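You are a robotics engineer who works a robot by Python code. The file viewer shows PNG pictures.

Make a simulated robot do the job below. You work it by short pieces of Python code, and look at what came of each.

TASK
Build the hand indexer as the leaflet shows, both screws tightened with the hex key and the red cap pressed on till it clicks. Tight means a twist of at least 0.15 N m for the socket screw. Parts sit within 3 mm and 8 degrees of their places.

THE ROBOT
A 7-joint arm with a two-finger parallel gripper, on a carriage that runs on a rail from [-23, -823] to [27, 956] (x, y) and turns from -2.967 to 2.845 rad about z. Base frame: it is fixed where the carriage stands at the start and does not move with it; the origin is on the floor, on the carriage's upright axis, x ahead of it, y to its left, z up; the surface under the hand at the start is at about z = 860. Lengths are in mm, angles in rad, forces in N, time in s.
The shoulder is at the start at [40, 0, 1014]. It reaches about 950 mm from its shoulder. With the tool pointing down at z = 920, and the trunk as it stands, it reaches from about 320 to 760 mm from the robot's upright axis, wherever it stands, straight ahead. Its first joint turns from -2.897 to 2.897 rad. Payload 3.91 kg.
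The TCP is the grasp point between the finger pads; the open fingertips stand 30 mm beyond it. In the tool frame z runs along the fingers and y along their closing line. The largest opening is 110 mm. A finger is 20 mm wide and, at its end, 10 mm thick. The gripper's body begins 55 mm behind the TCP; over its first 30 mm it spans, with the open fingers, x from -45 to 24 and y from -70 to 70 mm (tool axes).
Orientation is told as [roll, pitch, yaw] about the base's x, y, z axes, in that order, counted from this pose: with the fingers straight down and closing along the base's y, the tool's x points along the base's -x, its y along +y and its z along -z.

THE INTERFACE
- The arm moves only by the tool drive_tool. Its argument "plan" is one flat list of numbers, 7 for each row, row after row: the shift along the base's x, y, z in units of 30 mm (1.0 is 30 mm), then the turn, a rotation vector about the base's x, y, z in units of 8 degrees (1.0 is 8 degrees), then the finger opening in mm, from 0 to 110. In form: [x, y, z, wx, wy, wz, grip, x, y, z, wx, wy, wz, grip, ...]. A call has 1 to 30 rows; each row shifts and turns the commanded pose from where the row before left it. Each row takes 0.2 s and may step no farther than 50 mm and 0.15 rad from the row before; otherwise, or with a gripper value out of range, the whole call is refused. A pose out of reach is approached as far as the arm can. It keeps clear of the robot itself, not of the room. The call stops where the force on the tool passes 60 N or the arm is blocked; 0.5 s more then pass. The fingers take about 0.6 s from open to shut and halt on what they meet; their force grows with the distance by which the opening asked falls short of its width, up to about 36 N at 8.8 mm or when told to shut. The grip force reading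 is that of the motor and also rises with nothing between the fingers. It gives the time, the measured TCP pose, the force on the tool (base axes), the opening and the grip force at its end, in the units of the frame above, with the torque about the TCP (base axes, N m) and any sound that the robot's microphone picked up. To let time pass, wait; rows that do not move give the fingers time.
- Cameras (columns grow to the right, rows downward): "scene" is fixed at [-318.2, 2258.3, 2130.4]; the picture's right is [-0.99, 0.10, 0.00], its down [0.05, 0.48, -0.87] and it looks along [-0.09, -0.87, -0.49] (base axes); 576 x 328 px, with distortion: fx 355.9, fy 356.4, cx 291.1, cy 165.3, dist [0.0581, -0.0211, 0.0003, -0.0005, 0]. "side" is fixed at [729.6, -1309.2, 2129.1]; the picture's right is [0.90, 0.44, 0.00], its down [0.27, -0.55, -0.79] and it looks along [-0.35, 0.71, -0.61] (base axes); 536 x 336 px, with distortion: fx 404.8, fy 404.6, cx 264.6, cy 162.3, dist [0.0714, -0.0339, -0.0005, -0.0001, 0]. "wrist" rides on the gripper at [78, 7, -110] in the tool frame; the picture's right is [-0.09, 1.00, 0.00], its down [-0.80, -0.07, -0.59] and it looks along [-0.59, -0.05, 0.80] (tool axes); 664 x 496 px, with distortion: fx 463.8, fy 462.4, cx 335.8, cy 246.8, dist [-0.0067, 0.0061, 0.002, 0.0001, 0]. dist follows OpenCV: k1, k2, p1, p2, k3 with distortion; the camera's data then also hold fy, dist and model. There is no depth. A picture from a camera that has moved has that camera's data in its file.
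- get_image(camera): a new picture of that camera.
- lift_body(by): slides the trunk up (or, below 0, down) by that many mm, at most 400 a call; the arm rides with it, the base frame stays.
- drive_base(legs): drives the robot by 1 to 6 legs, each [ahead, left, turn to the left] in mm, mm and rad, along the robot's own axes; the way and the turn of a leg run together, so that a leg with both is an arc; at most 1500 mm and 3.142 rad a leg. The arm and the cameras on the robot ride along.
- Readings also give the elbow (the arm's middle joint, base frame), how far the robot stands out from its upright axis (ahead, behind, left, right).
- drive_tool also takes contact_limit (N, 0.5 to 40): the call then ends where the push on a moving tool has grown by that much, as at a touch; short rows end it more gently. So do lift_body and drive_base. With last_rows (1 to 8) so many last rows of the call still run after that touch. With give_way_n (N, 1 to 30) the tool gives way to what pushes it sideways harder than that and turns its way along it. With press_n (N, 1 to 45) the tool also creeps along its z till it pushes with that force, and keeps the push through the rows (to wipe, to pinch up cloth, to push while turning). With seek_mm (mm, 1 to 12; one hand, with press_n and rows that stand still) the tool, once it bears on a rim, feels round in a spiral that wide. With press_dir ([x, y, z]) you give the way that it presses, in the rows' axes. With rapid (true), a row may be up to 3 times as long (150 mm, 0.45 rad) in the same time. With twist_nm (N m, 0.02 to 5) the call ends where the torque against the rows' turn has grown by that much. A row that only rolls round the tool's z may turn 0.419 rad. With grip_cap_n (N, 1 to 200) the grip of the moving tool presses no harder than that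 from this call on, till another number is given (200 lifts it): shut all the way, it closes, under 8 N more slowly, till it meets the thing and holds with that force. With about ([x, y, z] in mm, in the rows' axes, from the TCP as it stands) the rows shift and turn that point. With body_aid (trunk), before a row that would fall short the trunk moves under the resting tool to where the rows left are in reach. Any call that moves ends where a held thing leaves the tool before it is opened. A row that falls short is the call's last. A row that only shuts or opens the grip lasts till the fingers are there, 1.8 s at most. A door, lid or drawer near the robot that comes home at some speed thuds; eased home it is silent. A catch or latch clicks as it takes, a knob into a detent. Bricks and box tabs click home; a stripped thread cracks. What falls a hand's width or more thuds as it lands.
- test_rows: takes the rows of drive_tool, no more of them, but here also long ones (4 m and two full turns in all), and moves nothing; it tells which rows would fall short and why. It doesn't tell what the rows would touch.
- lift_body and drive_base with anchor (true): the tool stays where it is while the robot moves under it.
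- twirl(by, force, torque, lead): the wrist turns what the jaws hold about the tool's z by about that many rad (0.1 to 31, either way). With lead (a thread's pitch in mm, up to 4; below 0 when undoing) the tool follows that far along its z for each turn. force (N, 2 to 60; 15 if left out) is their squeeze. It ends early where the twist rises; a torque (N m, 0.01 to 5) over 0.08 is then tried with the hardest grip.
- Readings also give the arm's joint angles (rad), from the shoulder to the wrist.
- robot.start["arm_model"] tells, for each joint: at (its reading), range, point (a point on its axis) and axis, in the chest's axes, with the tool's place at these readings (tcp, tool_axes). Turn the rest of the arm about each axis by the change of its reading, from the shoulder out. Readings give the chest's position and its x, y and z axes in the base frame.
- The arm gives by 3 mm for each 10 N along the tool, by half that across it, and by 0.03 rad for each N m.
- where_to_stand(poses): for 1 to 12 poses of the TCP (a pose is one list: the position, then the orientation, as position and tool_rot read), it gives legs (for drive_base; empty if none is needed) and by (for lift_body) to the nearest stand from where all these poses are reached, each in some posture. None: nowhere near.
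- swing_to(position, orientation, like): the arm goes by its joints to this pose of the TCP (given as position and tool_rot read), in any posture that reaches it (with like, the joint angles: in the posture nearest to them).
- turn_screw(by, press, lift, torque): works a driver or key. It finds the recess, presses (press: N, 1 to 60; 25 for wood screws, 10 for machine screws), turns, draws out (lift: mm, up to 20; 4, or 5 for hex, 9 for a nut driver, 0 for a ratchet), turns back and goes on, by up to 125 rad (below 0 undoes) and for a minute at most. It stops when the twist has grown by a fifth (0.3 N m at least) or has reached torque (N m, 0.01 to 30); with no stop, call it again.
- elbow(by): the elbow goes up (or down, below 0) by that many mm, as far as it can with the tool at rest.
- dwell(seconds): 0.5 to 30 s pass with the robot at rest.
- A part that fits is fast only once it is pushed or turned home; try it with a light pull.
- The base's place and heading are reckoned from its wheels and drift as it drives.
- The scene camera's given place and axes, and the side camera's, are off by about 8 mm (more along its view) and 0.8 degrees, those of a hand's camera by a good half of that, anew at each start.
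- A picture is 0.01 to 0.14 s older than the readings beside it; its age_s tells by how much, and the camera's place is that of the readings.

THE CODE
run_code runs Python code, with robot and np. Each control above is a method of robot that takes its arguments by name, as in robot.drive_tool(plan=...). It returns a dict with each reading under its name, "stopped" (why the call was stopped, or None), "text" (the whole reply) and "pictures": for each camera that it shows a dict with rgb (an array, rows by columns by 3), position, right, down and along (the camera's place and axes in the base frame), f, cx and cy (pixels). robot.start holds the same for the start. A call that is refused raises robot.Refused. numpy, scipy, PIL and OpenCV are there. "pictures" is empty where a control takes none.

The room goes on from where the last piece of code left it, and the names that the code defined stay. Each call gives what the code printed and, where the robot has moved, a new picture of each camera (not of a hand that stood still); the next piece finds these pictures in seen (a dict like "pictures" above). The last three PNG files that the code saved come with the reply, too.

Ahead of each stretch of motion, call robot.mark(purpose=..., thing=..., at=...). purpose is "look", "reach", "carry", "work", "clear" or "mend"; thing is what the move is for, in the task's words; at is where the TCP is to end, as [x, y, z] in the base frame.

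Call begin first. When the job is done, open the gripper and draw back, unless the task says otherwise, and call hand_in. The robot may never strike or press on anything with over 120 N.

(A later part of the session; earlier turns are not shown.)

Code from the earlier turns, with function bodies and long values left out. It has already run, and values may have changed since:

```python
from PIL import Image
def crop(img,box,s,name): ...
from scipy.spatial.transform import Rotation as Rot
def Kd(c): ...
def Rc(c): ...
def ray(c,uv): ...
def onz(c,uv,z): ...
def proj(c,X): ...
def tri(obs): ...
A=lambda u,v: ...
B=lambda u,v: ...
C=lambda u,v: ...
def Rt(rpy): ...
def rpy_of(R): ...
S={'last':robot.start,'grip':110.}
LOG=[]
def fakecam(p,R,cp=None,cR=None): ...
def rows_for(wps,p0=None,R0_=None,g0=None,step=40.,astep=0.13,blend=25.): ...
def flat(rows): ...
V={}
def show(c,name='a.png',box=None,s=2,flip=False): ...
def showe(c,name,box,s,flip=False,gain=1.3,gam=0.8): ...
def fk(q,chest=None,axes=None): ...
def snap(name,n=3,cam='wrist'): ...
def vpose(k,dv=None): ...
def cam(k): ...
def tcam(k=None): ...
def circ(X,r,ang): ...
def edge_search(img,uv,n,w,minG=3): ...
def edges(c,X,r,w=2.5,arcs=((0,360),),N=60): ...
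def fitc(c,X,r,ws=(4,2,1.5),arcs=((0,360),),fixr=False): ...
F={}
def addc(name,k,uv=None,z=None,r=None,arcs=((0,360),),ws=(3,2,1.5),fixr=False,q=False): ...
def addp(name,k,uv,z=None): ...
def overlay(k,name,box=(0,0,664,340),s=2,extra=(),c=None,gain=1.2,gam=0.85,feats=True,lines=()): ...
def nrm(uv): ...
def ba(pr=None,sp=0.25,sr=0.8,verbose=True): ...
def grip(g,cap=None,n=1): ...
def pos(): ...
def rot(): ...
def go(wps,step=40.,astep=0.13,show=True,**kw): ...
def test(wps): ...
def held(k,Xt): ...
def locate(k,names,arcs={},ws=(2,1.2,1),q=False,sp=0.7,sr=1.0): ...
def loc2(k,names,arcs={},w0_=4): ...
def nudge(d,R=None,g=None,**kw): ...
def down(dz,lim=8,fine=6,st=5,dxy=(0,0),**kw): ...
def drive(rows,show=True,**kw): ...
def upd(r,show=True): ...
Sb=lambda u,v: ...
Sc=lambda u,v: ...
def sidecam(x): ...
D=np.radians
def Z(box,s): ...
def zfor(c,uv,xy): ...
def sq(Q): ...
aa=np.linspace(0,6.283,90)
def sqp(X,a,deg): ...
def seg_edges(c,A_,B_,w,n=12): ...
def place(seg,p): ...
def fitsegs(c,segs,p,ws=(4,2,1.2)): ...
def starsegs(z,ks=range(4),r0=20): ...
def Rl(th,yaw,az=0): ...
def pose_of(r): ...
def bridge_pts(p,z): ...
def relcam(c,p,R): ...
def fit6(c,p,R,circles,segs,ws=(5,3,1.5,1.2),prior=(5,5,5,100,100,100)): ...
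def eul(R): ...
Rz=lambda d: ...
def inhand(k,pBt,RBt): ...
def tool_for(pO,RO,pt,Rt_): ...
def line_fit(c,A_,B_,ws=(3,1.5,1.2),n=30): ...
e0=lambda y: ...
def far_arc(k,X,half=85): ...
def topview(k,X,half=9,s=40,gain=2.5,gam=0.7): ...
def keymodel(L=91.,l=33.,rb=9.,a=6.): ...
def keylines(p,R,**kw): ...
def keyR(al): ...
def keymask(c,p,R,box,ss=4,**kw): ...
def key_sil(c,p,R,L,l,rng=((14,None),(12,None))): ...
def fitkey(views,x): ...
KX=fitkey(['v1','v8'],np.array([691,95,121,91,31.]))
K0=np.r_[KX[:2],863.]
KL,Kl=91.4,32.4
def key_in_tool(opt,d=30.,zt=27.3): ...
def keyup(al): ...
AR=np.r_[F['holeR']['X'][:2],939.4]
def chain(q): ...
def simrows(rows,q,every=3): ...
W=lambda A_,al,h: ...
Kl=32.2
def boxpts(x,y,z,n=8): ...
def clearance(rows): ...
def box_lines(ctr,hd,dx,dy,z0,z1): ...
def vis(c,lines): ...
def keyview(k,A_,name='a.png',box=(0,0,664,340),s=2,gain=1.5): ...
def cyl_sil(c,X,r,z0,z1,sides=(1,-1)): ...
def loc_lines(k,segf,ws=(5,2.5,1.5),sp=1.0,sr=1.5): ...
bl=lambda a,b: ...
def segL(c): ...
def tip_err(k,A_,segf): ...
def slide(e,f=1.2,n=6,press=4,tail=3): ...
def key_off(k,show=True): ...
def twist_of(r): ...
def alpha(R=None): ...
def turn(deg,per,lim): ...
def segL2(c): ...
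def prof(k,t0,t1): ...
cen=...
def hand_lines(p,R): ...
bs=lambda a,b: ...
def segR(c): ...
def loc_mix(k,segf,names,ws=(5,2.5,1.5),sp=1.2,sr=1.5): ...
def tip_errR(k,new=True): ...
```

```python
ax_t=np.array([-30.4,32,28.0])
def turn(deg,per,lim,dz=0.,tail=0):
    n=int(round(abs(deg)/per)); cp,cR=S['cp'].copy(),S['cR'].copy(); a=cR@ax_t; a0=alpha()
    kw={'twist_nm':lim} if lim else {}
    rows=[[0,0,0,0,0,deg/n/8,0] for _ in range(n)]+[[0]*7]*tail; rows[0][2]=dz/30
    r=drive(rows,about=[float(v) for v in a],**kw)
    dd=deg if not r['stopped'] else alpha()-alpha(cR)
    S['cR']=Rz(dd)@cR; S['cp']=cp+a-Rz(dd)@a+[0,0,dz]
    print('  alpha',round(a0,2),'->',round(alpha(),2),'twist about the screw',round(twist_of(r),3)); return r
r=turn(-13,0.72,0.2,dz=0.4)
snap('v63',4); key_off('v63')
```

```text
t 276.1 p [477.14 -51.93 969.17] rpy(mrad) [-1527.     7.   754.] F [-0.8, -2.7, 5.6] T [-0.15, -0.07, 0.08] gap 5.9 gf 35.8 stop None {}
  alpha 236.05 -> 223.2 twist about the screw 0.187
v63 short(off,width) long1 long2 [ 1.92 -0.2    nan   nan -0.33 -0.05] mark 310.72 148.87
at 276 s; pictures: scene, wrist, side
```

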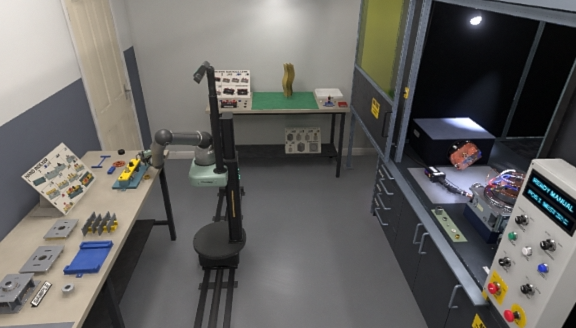

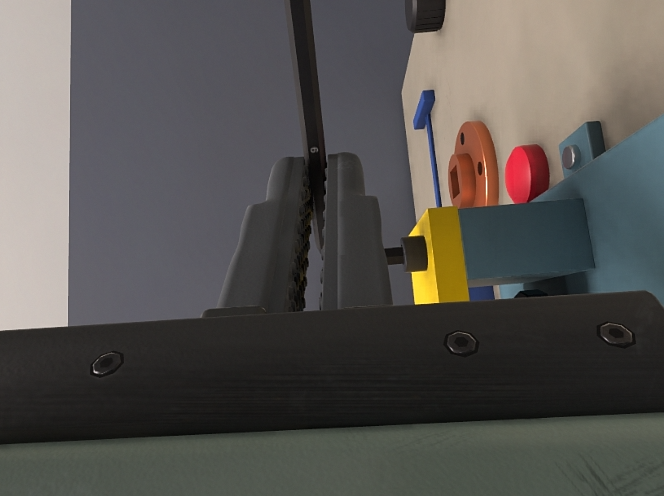

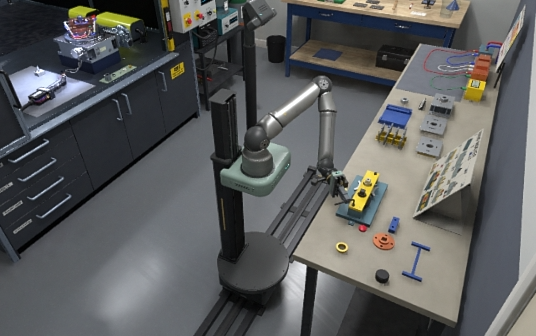

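```python
r=turn(-3,0.6,0.2,dz=0.4,tail=3)
snap('v64',4); key_off('v64')
```

```text
t 277.8 p [477.16 -50.49 969.63] rpy(mrad) [-1520.     9.   700.] F [1.2, -2.5, 2.6] T [-0.12, -0.02, 0.09] gap 5.9 gf 35.7 stop None {'mean force': [1.0, -2.81, 2.22]}
  alpha 223.2 -> 220.13 twist about the screw 0.202
v64 short(off,width) long1 long2 [ 2.19 -0.4    nan   nan -0.18 -0.13] mark 311.59 148.36
at 278 s; pictures: scene, wrist, side
```

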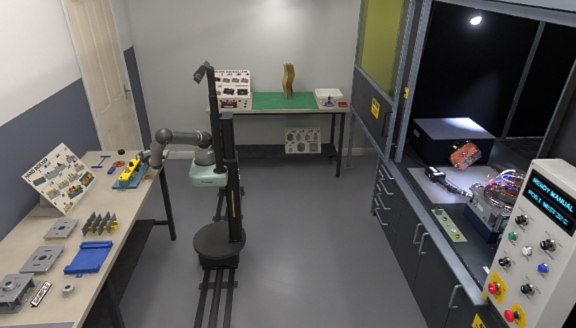

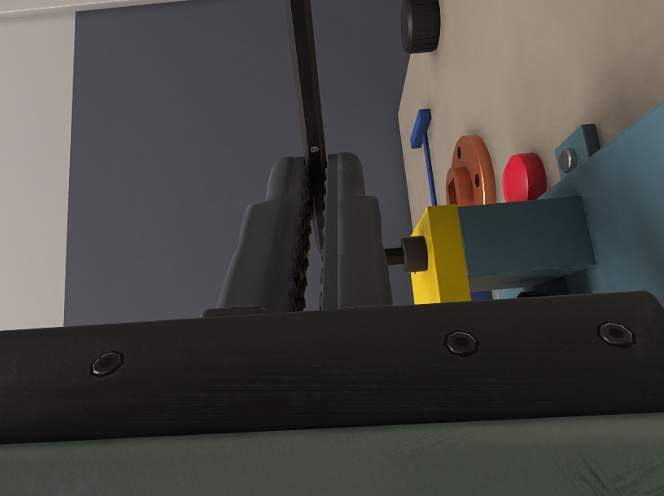

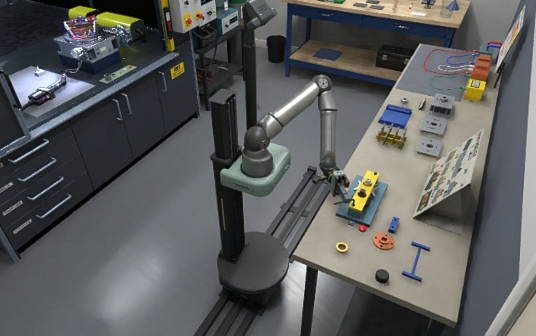

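```python
def turn_pull(deg,pull,n=4,tail=3):
    cp,cR=S['cp'].copy(),S['cR'].copy(); a=cR@ax_t; d=-pull*cR[:,2]; d[2]=0; a0=alpha()
    r=drive([list(d/n/30)+[0,0,deg/n/8,0] for _ in range(n)]+[[0]*7]*tail,about=[float(v) for v in a])
    S['cR']=Rz(deg)@cR; S['cp']=cp+a-Rz(deg)@a+d
    print('  alpha',round(a0,2),'->',round(alpha(),2),'twist about the screw',round(twist_of(r),3)); return r
r=turn_pull(-1.8,0.8)
snap('v65',4); key_off('v65')
Image.fromarray(np.hstack([(np.clip(V[k]['rgb'][100:285,270:445]/255*2.0,0,1)**0.8*255).astype(np.uint8) for k in ('v62','v65')])).resize((1400,740),Image.BICUBIC).save('a.png')
```

```text
t 279.3 p [477.18 -49.4  969.44] rpy(mrad) [-1528.     7.   667.] F [3.5, -4.6, 4.9] T [-0.14, -0.05, 0.06] gap 5.9 gf 36.0 stop None {'mean force': [3.45, -4.14, 5.17]}
  alpha 220.13 -> 218.23 twist about the screw 0.219
v65 short(off,width) long1 long2 [ 2.84 -0.35   nan   nan  0.03 -0.14] mark 313.26 148.03
at 279 s; pictures: scene, wrist, side, a.png
```

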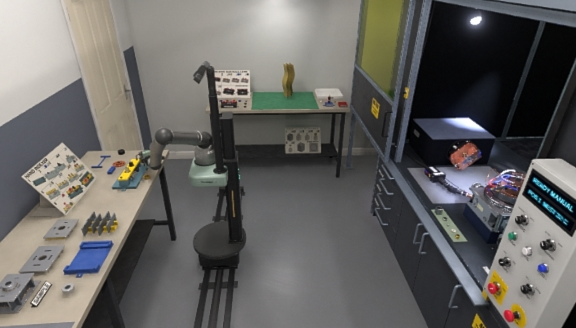

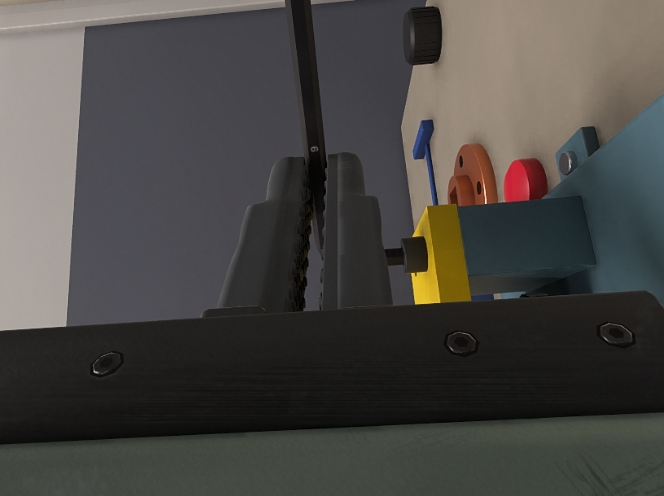

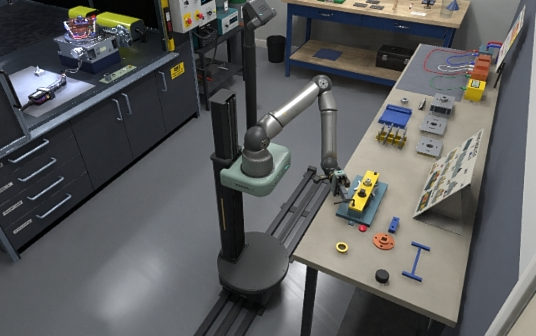

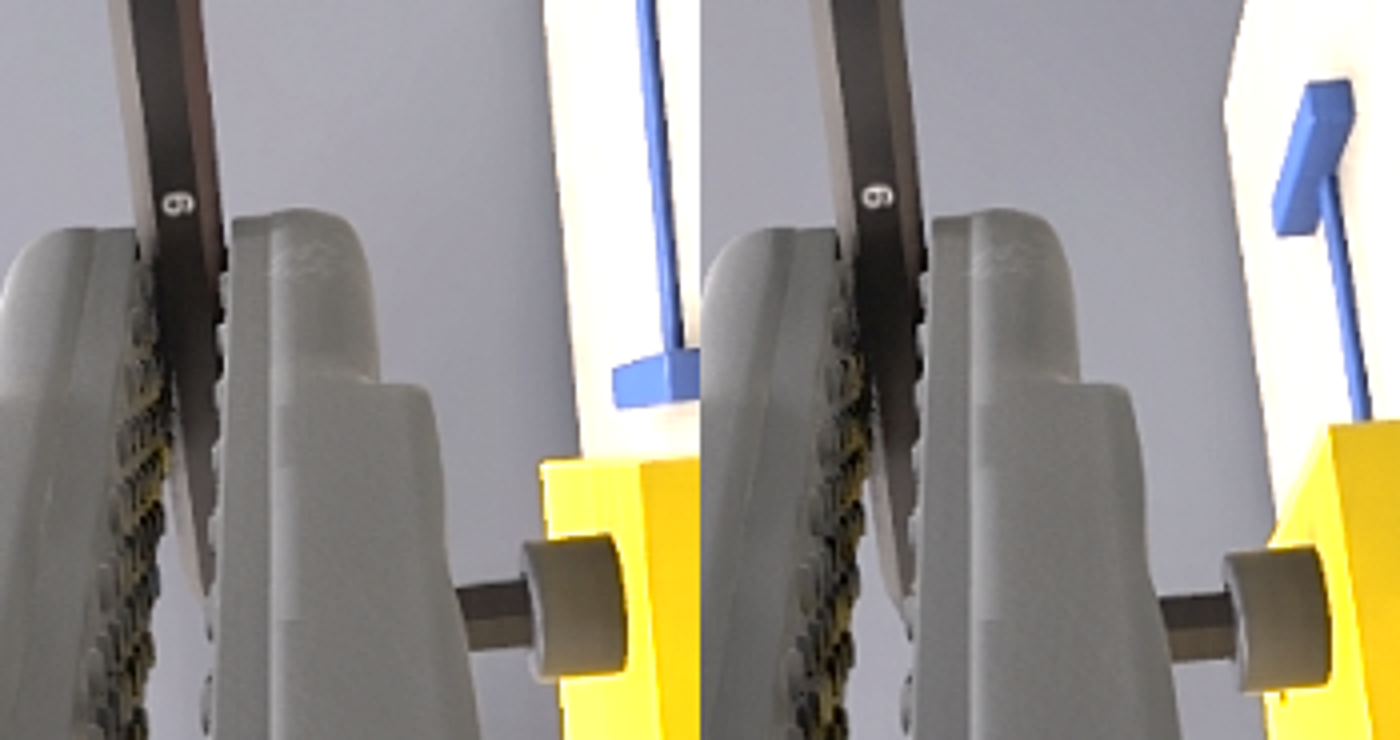

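```python
tw=[]
for i in range(3):
    r=upd(robot.dwell(seconds=0.5)); tw.append(twist_of(r))
print(np.round(tw,3),np.mean(tw))
snap('v66',3); key_off('v66')
print('free-air bias',np.mean([l['ft_torque'] for l in LOG if 238<l['time']<240 or 261<l['time']<266],0))
```

```text
t 279.8 p [477.18 -49.4  969.44] rpy(mrad) [-1528.     7.   667.] F [4.1, -3.5, 5.5] T [-0.13, -0.08, 0.06] gap 5.9 gf 35.8 stop None {'mean force': [3.33, -4.21, 5.38]}
t 280.3 p [476.99 -49.55 969.48] rpy(mrad) [-1529.     6.   666.] F [2.6, -4.2, 5.1] T [-0.12, -0.11, 0.07] gap 5.9 gf 35.9 stop None {'mean force': [3.06, -4.32, 4.9]}
t 280.8 p [476.99 -49.55 969.48] rpy(mrad) [-1529.     6.   666.] F [4.2, -4.2, 5.6] T [-0.16, -0.12, 0.06] gap 5.9 gf 36.1 stop None {'mean force': [3.43, -3.89, 4.97]}
[0.22 0.24 0.21] 0.22232035752458135
v66 short(off,width) long1 long2 [ 2.84 -0.36   nan   nan  0.09 -0.22] mark 313.08 148.02
free-air bias [ 0.02  0.   -0.01]
at 281 s; pictures: scene, wrist, side
```

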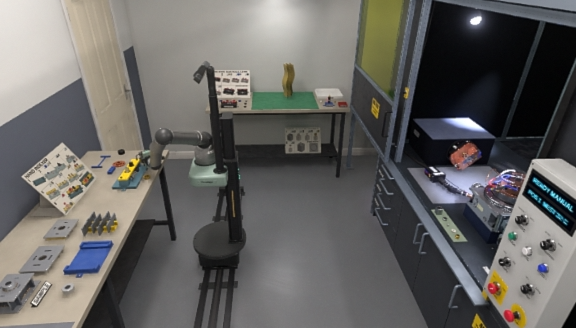

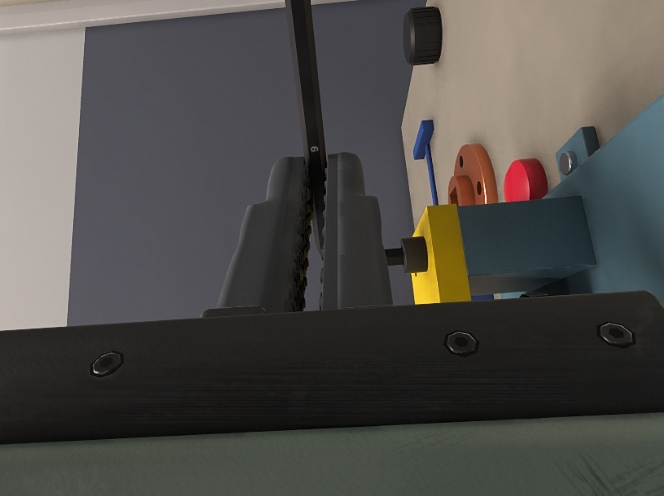

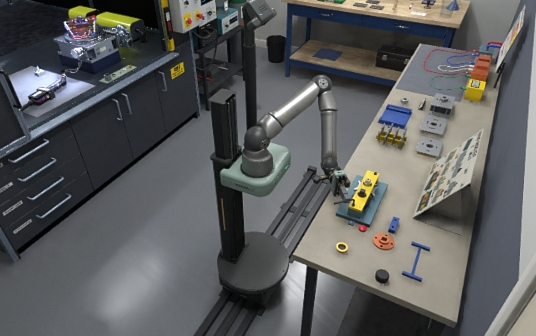

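```python
r=turn_pull(-1.2,0.7,n=3)
snap('v67',3); key_off('v67')
```

```text
t 282.1 p [477.49 -48.09 969.4 ] rpy(mrad) [-1527.     8.   648.] F [3.0, -6.5, 5.6] T [-0.11, 0.0, 0.03] gap 5.9 gf 35.9 stop None {'mean force': [3.57, -6.49, 5.09]}
  alpha 218.18 -> 217.12 twist about the screw 0.279
v67 short(off,width) long1 long2 [ 2.59 -0.39   nan   nan -0.1  -0.2 ] mark 313.04 148.01
at 282 s; pictures: scene, wrist, side
```

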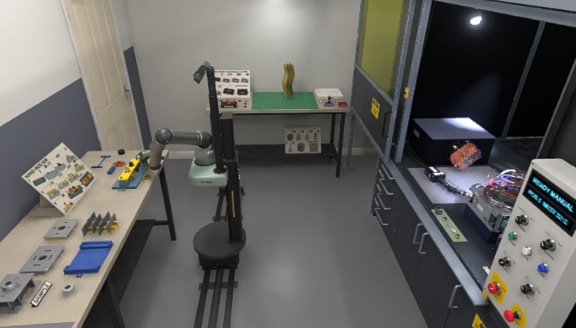

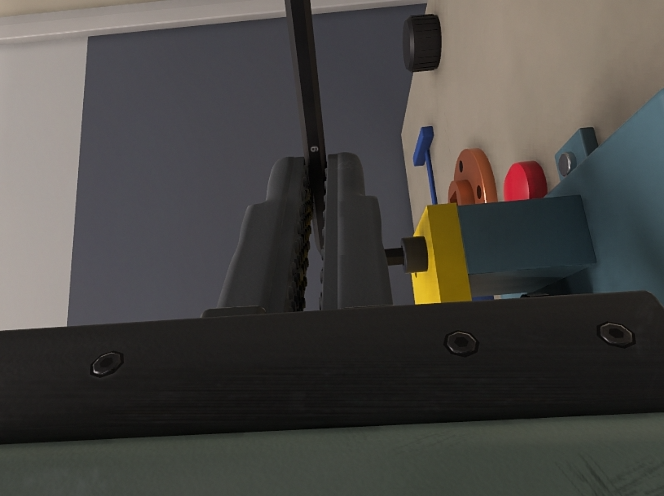

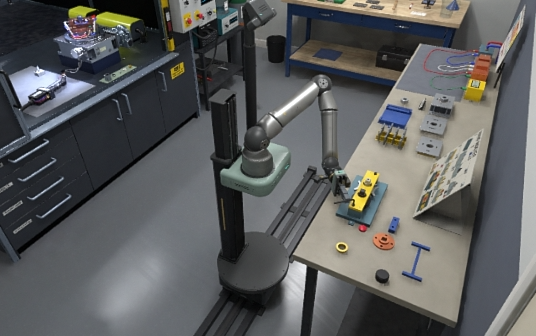

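```python
r=turn_pull(2.2,-1.2,n=3,tail=0)
if abs(twist_of(r))<0.12:
    r=drive([[0,0,1.5/30,0,0,0,0]]*5+[[0,0,3/30,0,0,0,0]],contact_limit=14)
snap('v68',5); key_off('v68')
for k in ['v48','v59','v68']:
    o=[]
    for t0,t1 in ((21.5,26.5),(26.5,31)):
        s,p=prof(k,t0,t1); g=np.gradient(p.mean(1)); i0=g[:44].argmin(); i1=72+g[72:].argmax()
        a,b=cen(g,i0),cen(g,i1); gb=np.abs(np.gradient(p.mean(1))); j=i0+16+gb[i0+16:i1-16].argmax(); o+=[(a+b)/2,b-a,cen(gb,j)-(a+b)/2]
    print(k,np.array(o))
keyview('v68',AR,'b.png',(260,0,560,320),4)
```

```text
t 283.1 p [477.25 -49.59 969.38] rpy(mrad) [-1522.     3.   679.] F [0.4, -1.3, 3.8] T [-0.03, -0.08, -0.04] gap 5.9 gf 35.9 stop None {}
  alpha 217.12 -> 218.89 twist about the screw 0.012
t 284.7 p [476.5  -48.4  979.86] rpy(mrad) [-1517.     4.   681.] F [0.8, 0.2, -0.4] T [0.01, 0.0, -0.04] gap 5.9 gf 36.0 stop None {}
v68 short(off,width) long1 long2 [ 1.1  -0.61   nan   nan -0.09 -0.14] mark 311.74 147.86
v48 [-0.96 17.3   1.19 -0.8  17.12  0.97]
v59 [-1.88 16.74  0.67 -2.17 16.78  0.58]
v68 [-0.52 16.43  0.19 -1.12 16.63  0.18]
tip [517.65 -50.01 946.22] screw [516.75 -50.1  939.4 ]
at 285 s; pictures: scene, wrist, side, b.png
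```

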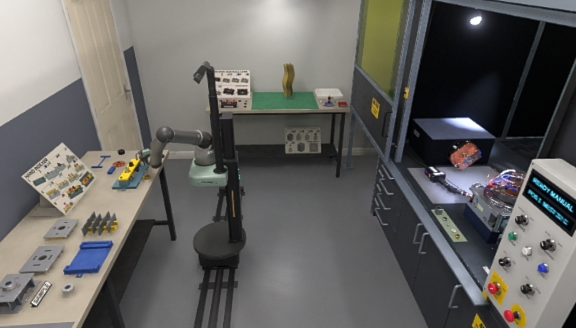

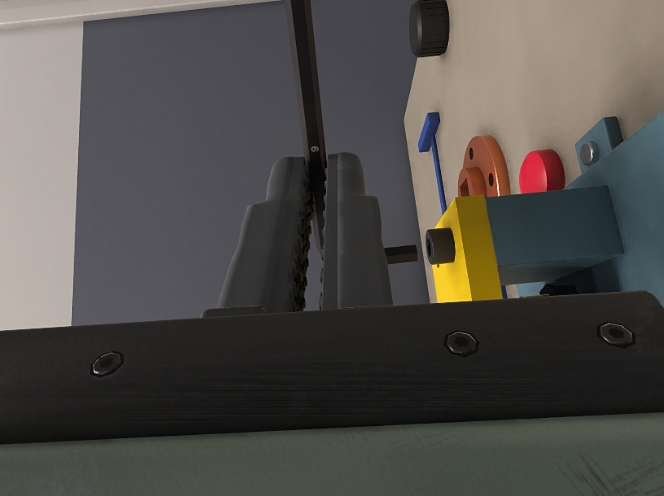

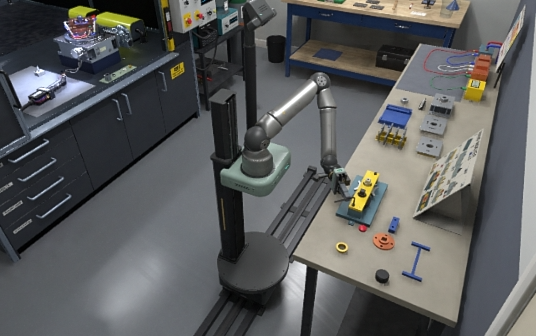

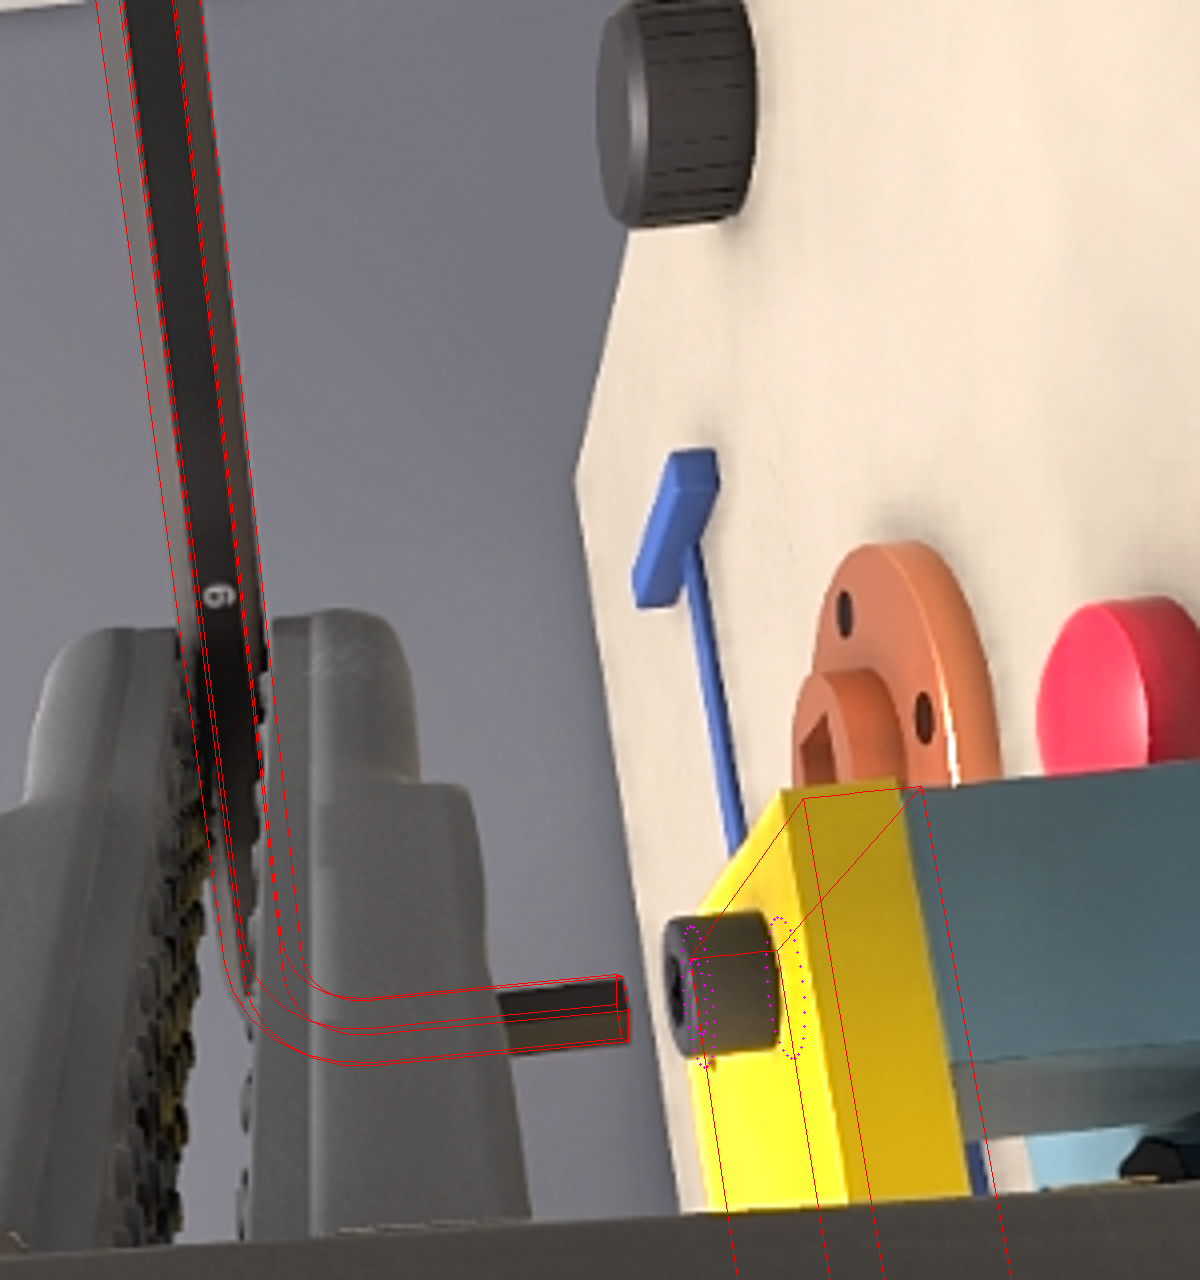

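```python
kR=(Rot.from_euler('y',-5.8,degrees=True)*Rot.from_euler('x',4.0,degrees=True)).as_matrix(); kt=np.array([-30.2,-0.15,25.4])
pk,Rk_=tool_for(K0,keyR(KX[2]),kt,kR)
wp=[(S['cp']+[3,0,55],None,0),(pk+[-10,0,140],Rk_,0),(pk+[0,0,8],Rk_,0)]
test(wp); clearance(rows_for(wp,S['cp'],S['cR'],step=15))
robot.mark(purpose='carry',thing='hex key',at=list(pk))
r=go(wp,step=30,astep=0.12)
snap('v69',3); key_off('v69')
```

```text
every row is in reach
{('fingers', 'table'): (7, 32), ('fingers', 'plate'): (36, 32), ('fingers', 'bridge'): (27, 0), ('body', 'mech'): (27, 0), ('body', 'bridge'): (36, 0), ('body', 'shaftL'): (38, 10), ('body', 'shaftR'): (34, 6)}
t 290.8 p [673.87 114.5  896.45] rpy(mrad) [   68.    97. -1054.] F [0.3, -0.3, 0.2] T [0.03, -0.02, 0.0] gap 5.9 gf 36.0 stop None {}
  cmd off by [-0.3   1.59  2.81]
v69 short(off,width) long1 long2 [ 0.22 -0.41 -0.53  0.15 -0.3   0.01] mark 314.44 148.36
at 291 s; pictures: scene, wrist, side
```

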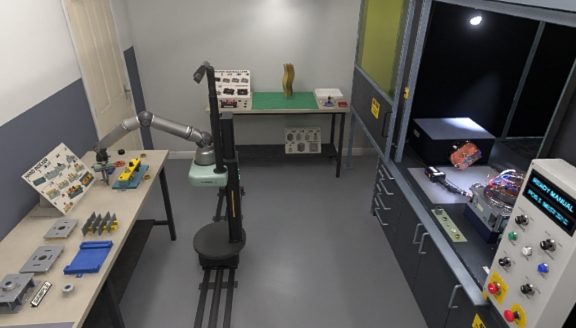

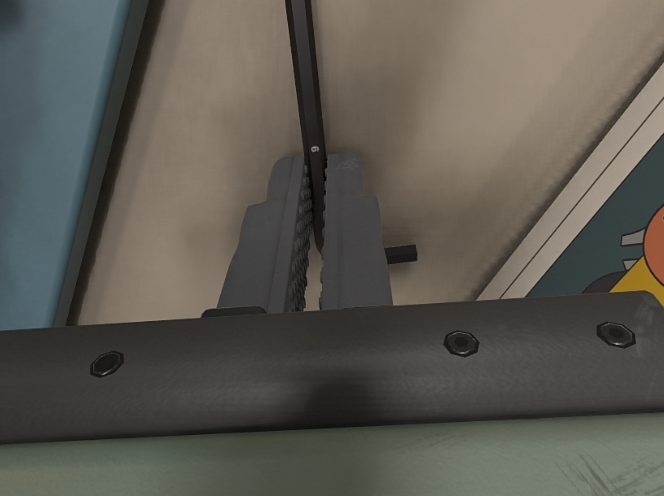

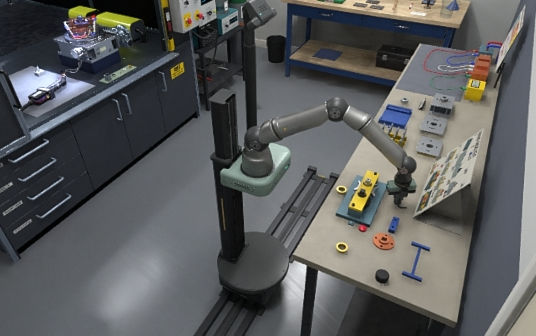

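```python
S['cp']=S['cp']-[0,0.8,2.5]
r=drive([[0,0,-2/30,0,0,0,0]]+[[0,0,-1/30,0,0,0,0]]*7,contact_limit=3)
addc('ring2','v25',(57,102),874,23,arcs=far_arc('v25',[428,90,874],100),ws=(8,5,3,1.5));addc('ring2','v26',arcs=((-100,-20),),ws=(5,3,1.5),fixr=True)
addc('ring1','v0',C(442,218),874,23,arcs=far_arc('v0',[534,-235,874],100),ws=(4,2,1.5))
ex=lambda X,r1=23.,r2=15.3,r3=18.8,t=4:[circ(X,r1,aa),circ(X,r2,aa),circ(X-[0,0,t],r1,aa),circ(np.r_[X[:2],859.4],r3,aa)]
overlay('v25','a.png',(0,30,140,170),7,extra=ex(F['ring2']['X']))
overlay('v35','b.png',(560,220,664,300),10,extra=ex(F['ring1']['X']),gain=1.6)
overlay('v0','c.png',(185,70,260,145),10,extra=ex(F['ring1']['X']),gain=1.4)
```

```text
t 292.7 p [673.64 115.23 892.15] rpy(mrad) [   70.    97. -1054.] F [0.0, -0.4, 0.0] T [-0.01, 0.02, -0.02] gap 5.9 gf 35.7 stop stopped in row 7: the force on the tool changed by as much as was asked; the commanded pose now lies on the row's line, as far along as the tool got {}
ring2 v25 [427.75  87.28 874.  ] 23.19 28 0.14
ring2 v26 [427.5   87.36 874.  ] 23.19 13 0.14
ring1 v0 [ 534.92 -237.92  874.  ] 23.13 33 0.13
at 293 s; pictures: scene, wrist, side, a.png, b.png, c.png
```

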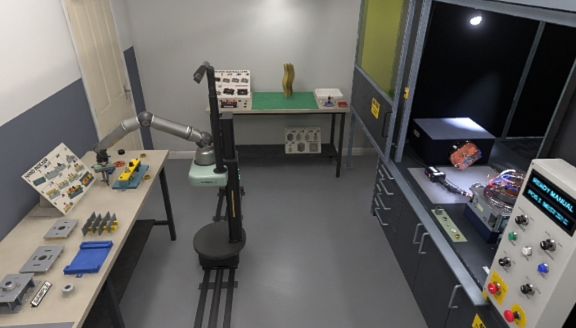

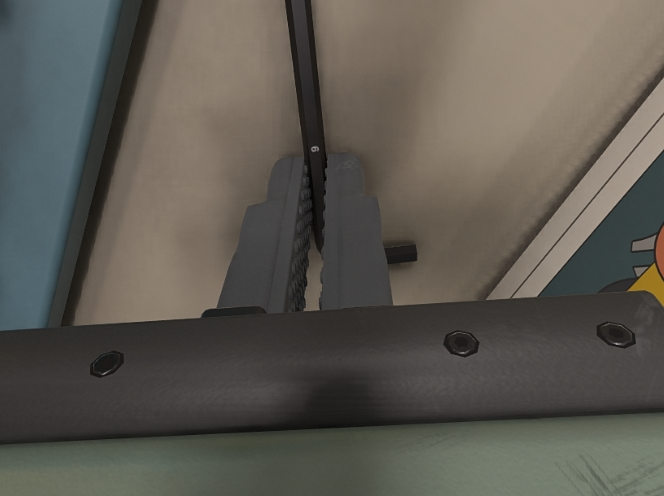

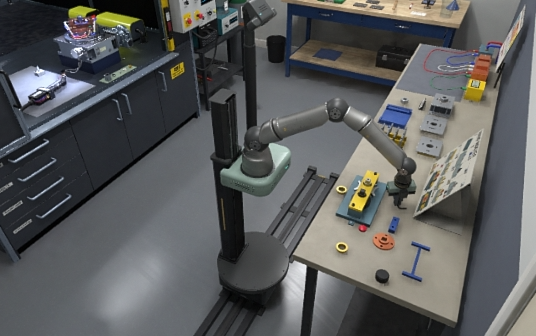

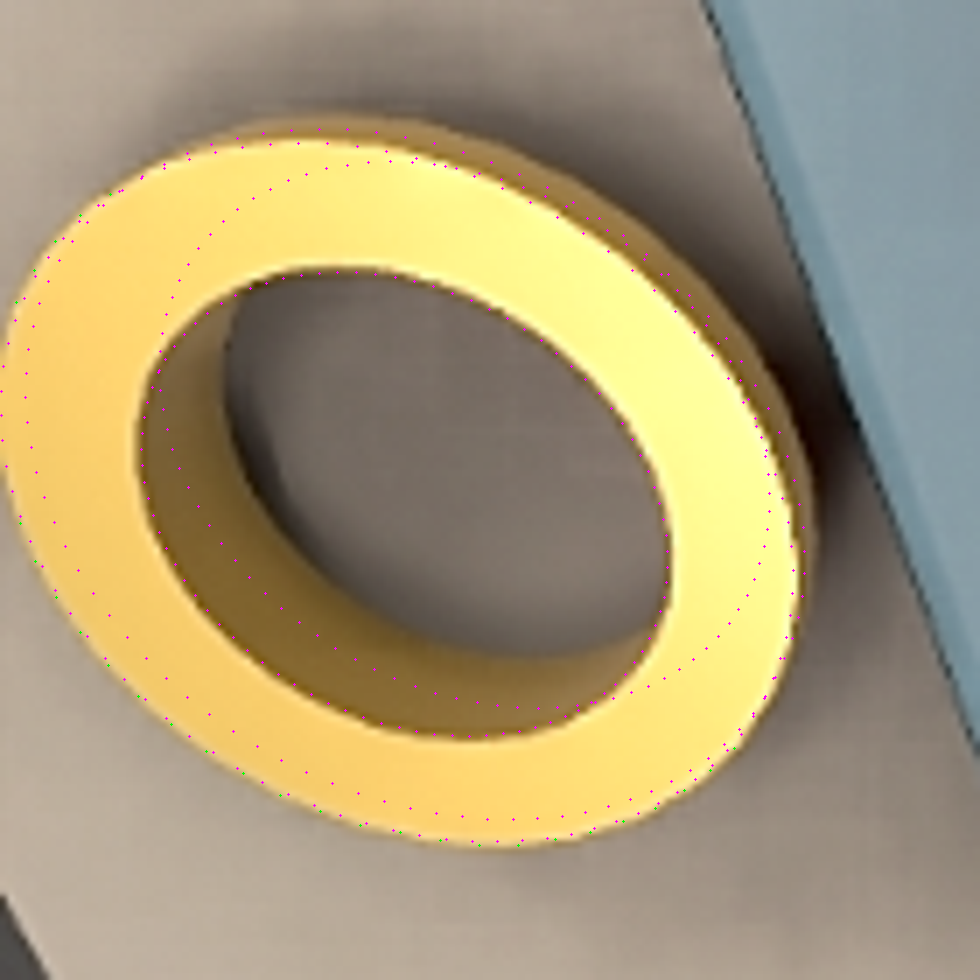

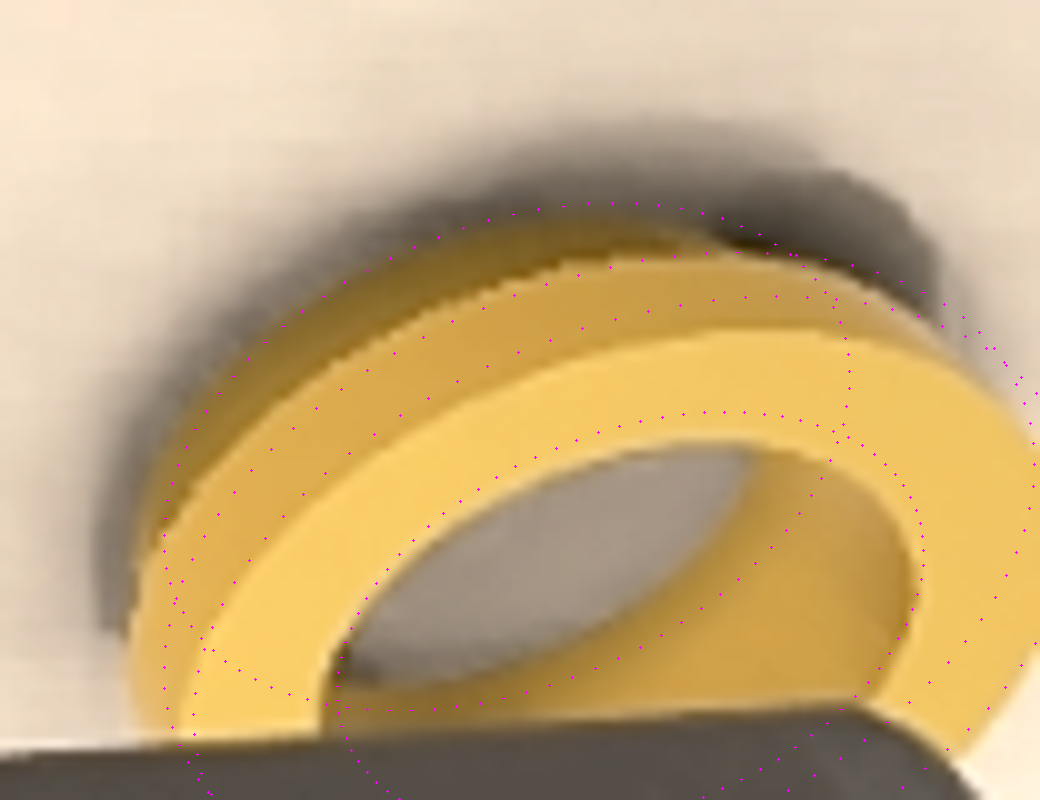

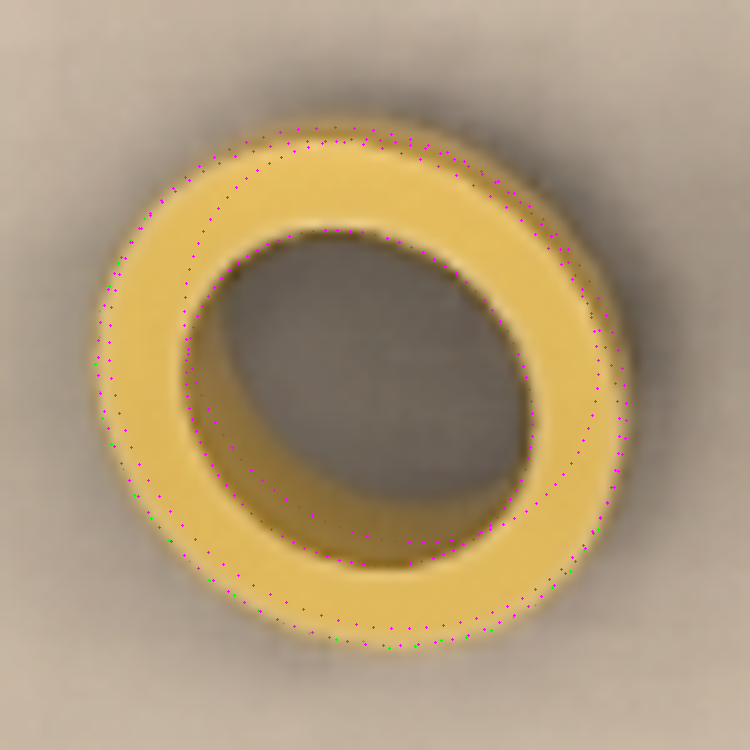

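```python
robot.mark(purpose='clear',thing='hex key',at=[670,115,950])
r=drive([[0,0,0.6/30,0,0,0,18],[0,0,0,0,0,0,18]])
r=go([(S['cp']+[0,0,45],None,22)],step=30); snap('v70')
robot.mark(purpose='reach',thing='brass bush',at=[429,87,901])
r=go([([620,110,1020],[0.02,0.03,D(-42)],45),([455,90,1015],[0,0,D(-3)],60),([429,87,975],[0,0,0],60),([429,87,925],None,60)],step=38)
snap('v71'); c=cam('v71')
for z in (874,875.4,877): print(fitc(c,[429,87,z],15.3,ws=(6,3,1.5,1.2))[:2])
overlay('v70','a.png',lines=keylines(K0,keyR(KX[2]),L=KL,l=Kl))
```

```text
t 293.4 p [673.64 115.21 892.24] rpy(mrad) [   70.    97. -1054.] F [0.5, 0.2, 0.5] T [-0.05, 0.02, 0.01] gap 18.0 gf 0.0 stop None {}
t 294.7 p [673.75 113.55 936.86] rpy(mrad) [   70.    97. -1055.] F [0.0, -0.7, -0.9] T [-0.03, -0.02, 0.03] gap 20.6 gf 0.0 stop None {}
t 298.1 p [429.22  86.46 924.58] rpy(mrad) [ 5. -7. -2.] F [0.6, 0.2, -0.8] T [0.01, 0.02, -0.01] gap 60.7 gf 0.0 stop None {}
(array([429.78,  87.81, 874.  ]), np.float64(15.660935346725077))
(array([429.12,  87.9 , 875.4 ]), np.float64(15.521902538579454))
(array([428.37,  88.01, 877.  ]), np.float64(15.36300816213191))
at 298 s; pictures: scene, wrist, side, a.png
```

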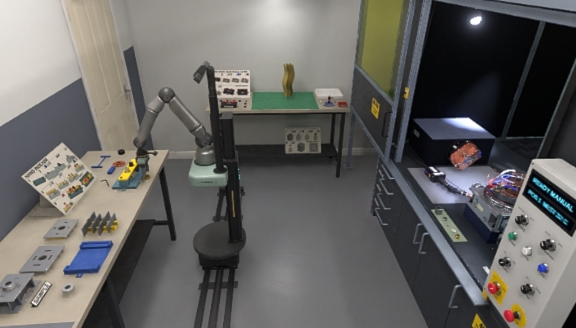

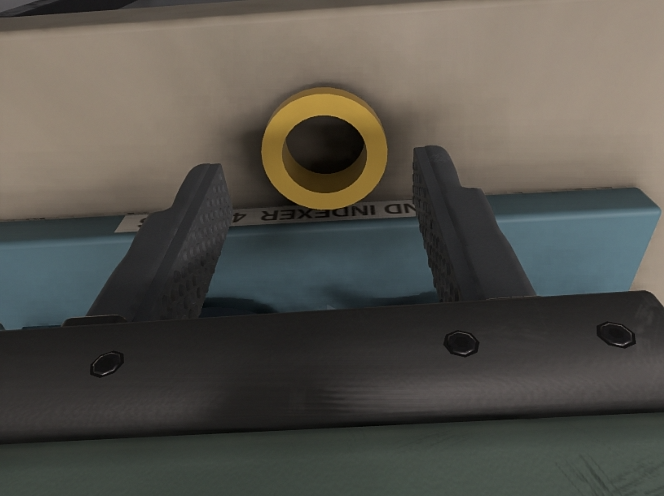

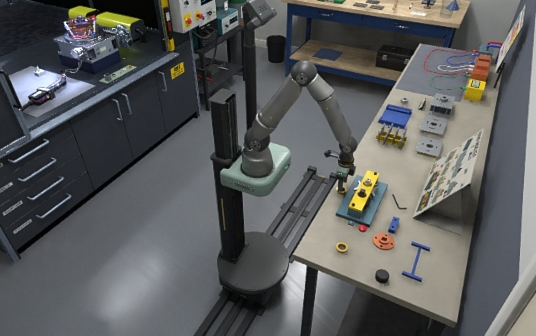

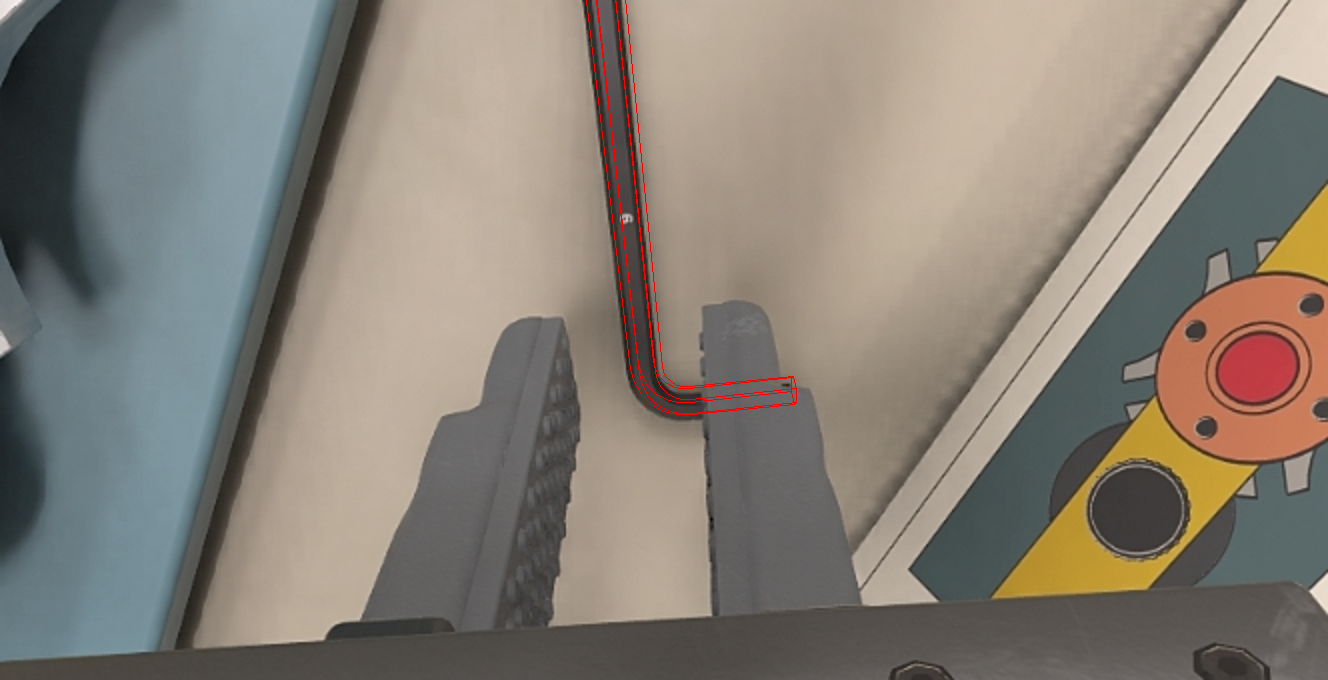

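```python
S['cR']=Rt([0.004,-0.006,0])
for z in (873,874,875,876,877): print(z,fitc(cam('v25'),[428,87.3,z],15.4,ws=(3,1.5,1.2))[:2],fitc(cam('v71'),[429,87.9,z],15.4,ws=(3,1.5,1.2))[:2])
c=cam('v71'); X,ri=fitc(c,[429,87.9,875.4],15.4,ws=(3,1.5,1.2))[:2]; ro=fitc(c,X,23,ws=(2,1.2))[1]; print(X,ri,ro)
overlay('v71','a.png',(250,70,400,220),7,extra=[circ(X,ro,aa),circ(X-[0,0,6],ro,aa),circ(X-[0,0,16],ri,aa)],gain=1.6)
```

```text
873 (array([427.33,  87.07, 873.  ]), np.float64(15.704222279133363)) (array([430.25,  87.74, 873.  ]), np.float64(15.760253185214033))
874 (array([427.73,  87.32, 874.  ]), np.float64(15.636959224844167)) (array([429.78,  87.81, 874.  ]), np.float64(15.660941914684237))
875 (array([428.13,  87.56, 875.  ]), np.float64(15.569699736245203)) (array([429.31,  87.87, 875.  ]), np.float64(15.56162714400694))
876 (array([428.52,  87.81, 876.  ]), np.float64(15.502428357105272)) (array([428.84,  87.94, 876.  ]), np.float64(15.46232065108639))
877 (array([428.92,  88.05, 877.  ]), np.float64(15.43516299709644)) (array([428.37,  88.01, 877.  ]), np.float64(15.363012680014567))
[429.12  87.9  875.4 ] 15.521902297010257 23.022054582126895
at 298 s; pictures: a.png
```

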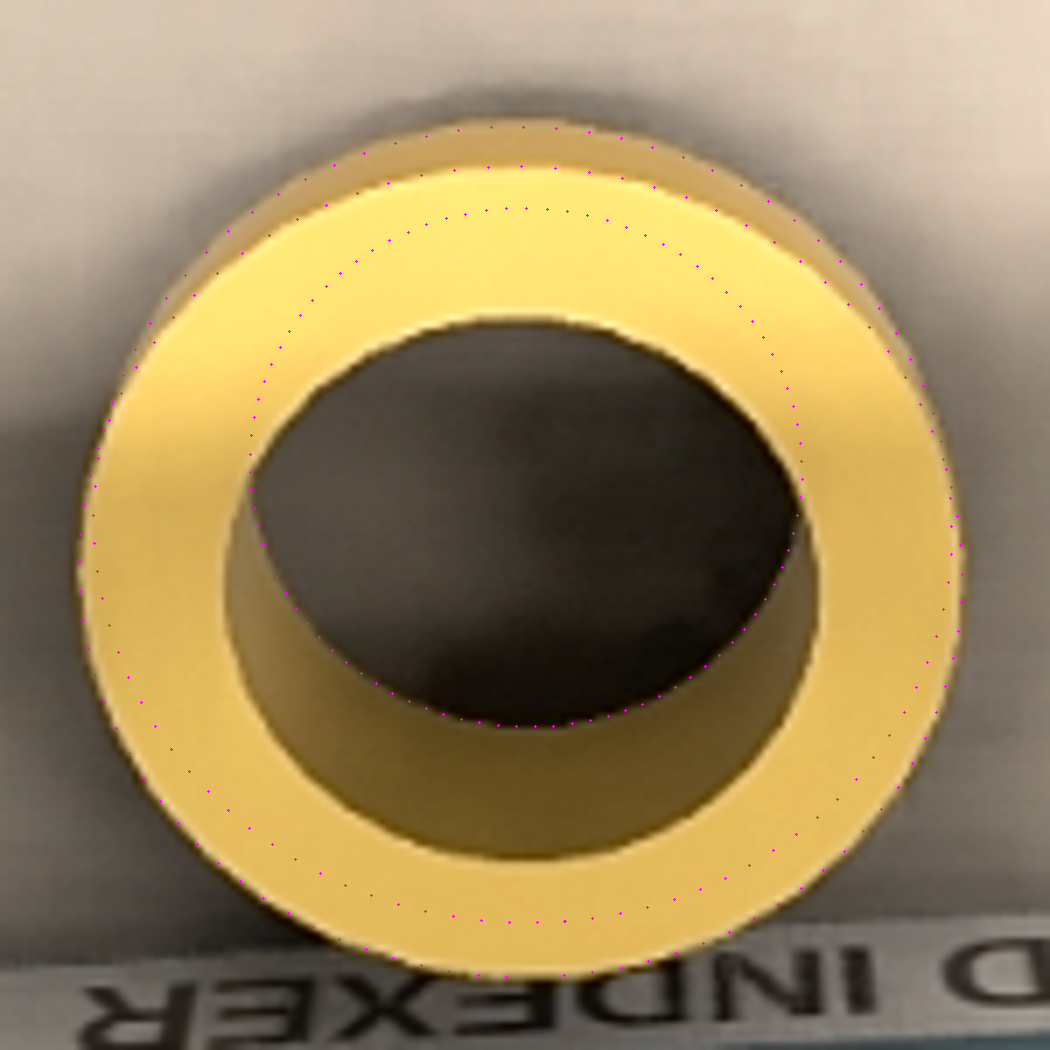

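```python
r=go([([428.9,88.3,900.6],[0,0,0],56)],step=15)
r=grip(0,25); zg=pos()[2]; snap('v72')
robot.mark(purpose='carry',thing='brass bush',at=[533,111.4,963.5])
p=S['cp'].copy()
r=go([(p+[0,0,50],None,0),([450,92,1005],None,0),([515,108,1025],[0,0.001,0],0),([533,111.6,1020],None,0),([533,111.6,1008],None,0)],step=35)
snap('v73')
def ring_in(k): return fitc(tcam(k),[0,0,zg-875.4],15.5,ws=(4,2,1.2))[:2]
print(ring_in('v72'),ring_in('v73'))
loc2('v73',['bdowL','boltL'],w0_=3,arcs={'boltL':((0,180),)}); rt=ring_in('v73')[0]+[0,0,16]; print(held('v73',rt),F['stud']['X'])
overlay('v73','a.png',extra=[circ(F['stud']['X'],3,aa[::5])])
```

```text
t 299.3 p [429.53  87.32 899.15] rpy(mrad) [-4.  4.  5.] F [-0.4, 1.2, -0.3] T [0.0, -0.02, -0.01] gap 54.9 gf 0.1 stop None {}
t 300.5 p [429.53  87.32 899.13] rpy(mrad) [-4.  4.  4.] F [-0.3, 0.6, -0.6] T [-0.01, 0.0, -0.01] gap 45.4 gf 21.0 stop None {'mean force': [0.4, -0.27, -0.05]}
t 302.7 p [ 533.05  111.19 1007.76] rpy(mrad) [-3.  3.  6.] F [-0.6, -0.1, -1.0] T [0.02, -0.03, -0.01] gap 45.4 gf 20.7 stop None {}
(array([ 0.95, -0.17, 23.73]), np.float64(15.572780393715206)) (array([ 0.94, -0.17, 23.73]), np.float64(15.575720998722197))
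v73 dv [-0.5  -0.53 -0.12 -0.12  0.19  0.17] cost 2.0
[531.48 110.34 967.92] [533.   111.47 963.11]
at 303 s; pictures: scene, wrist, side, a.png
```

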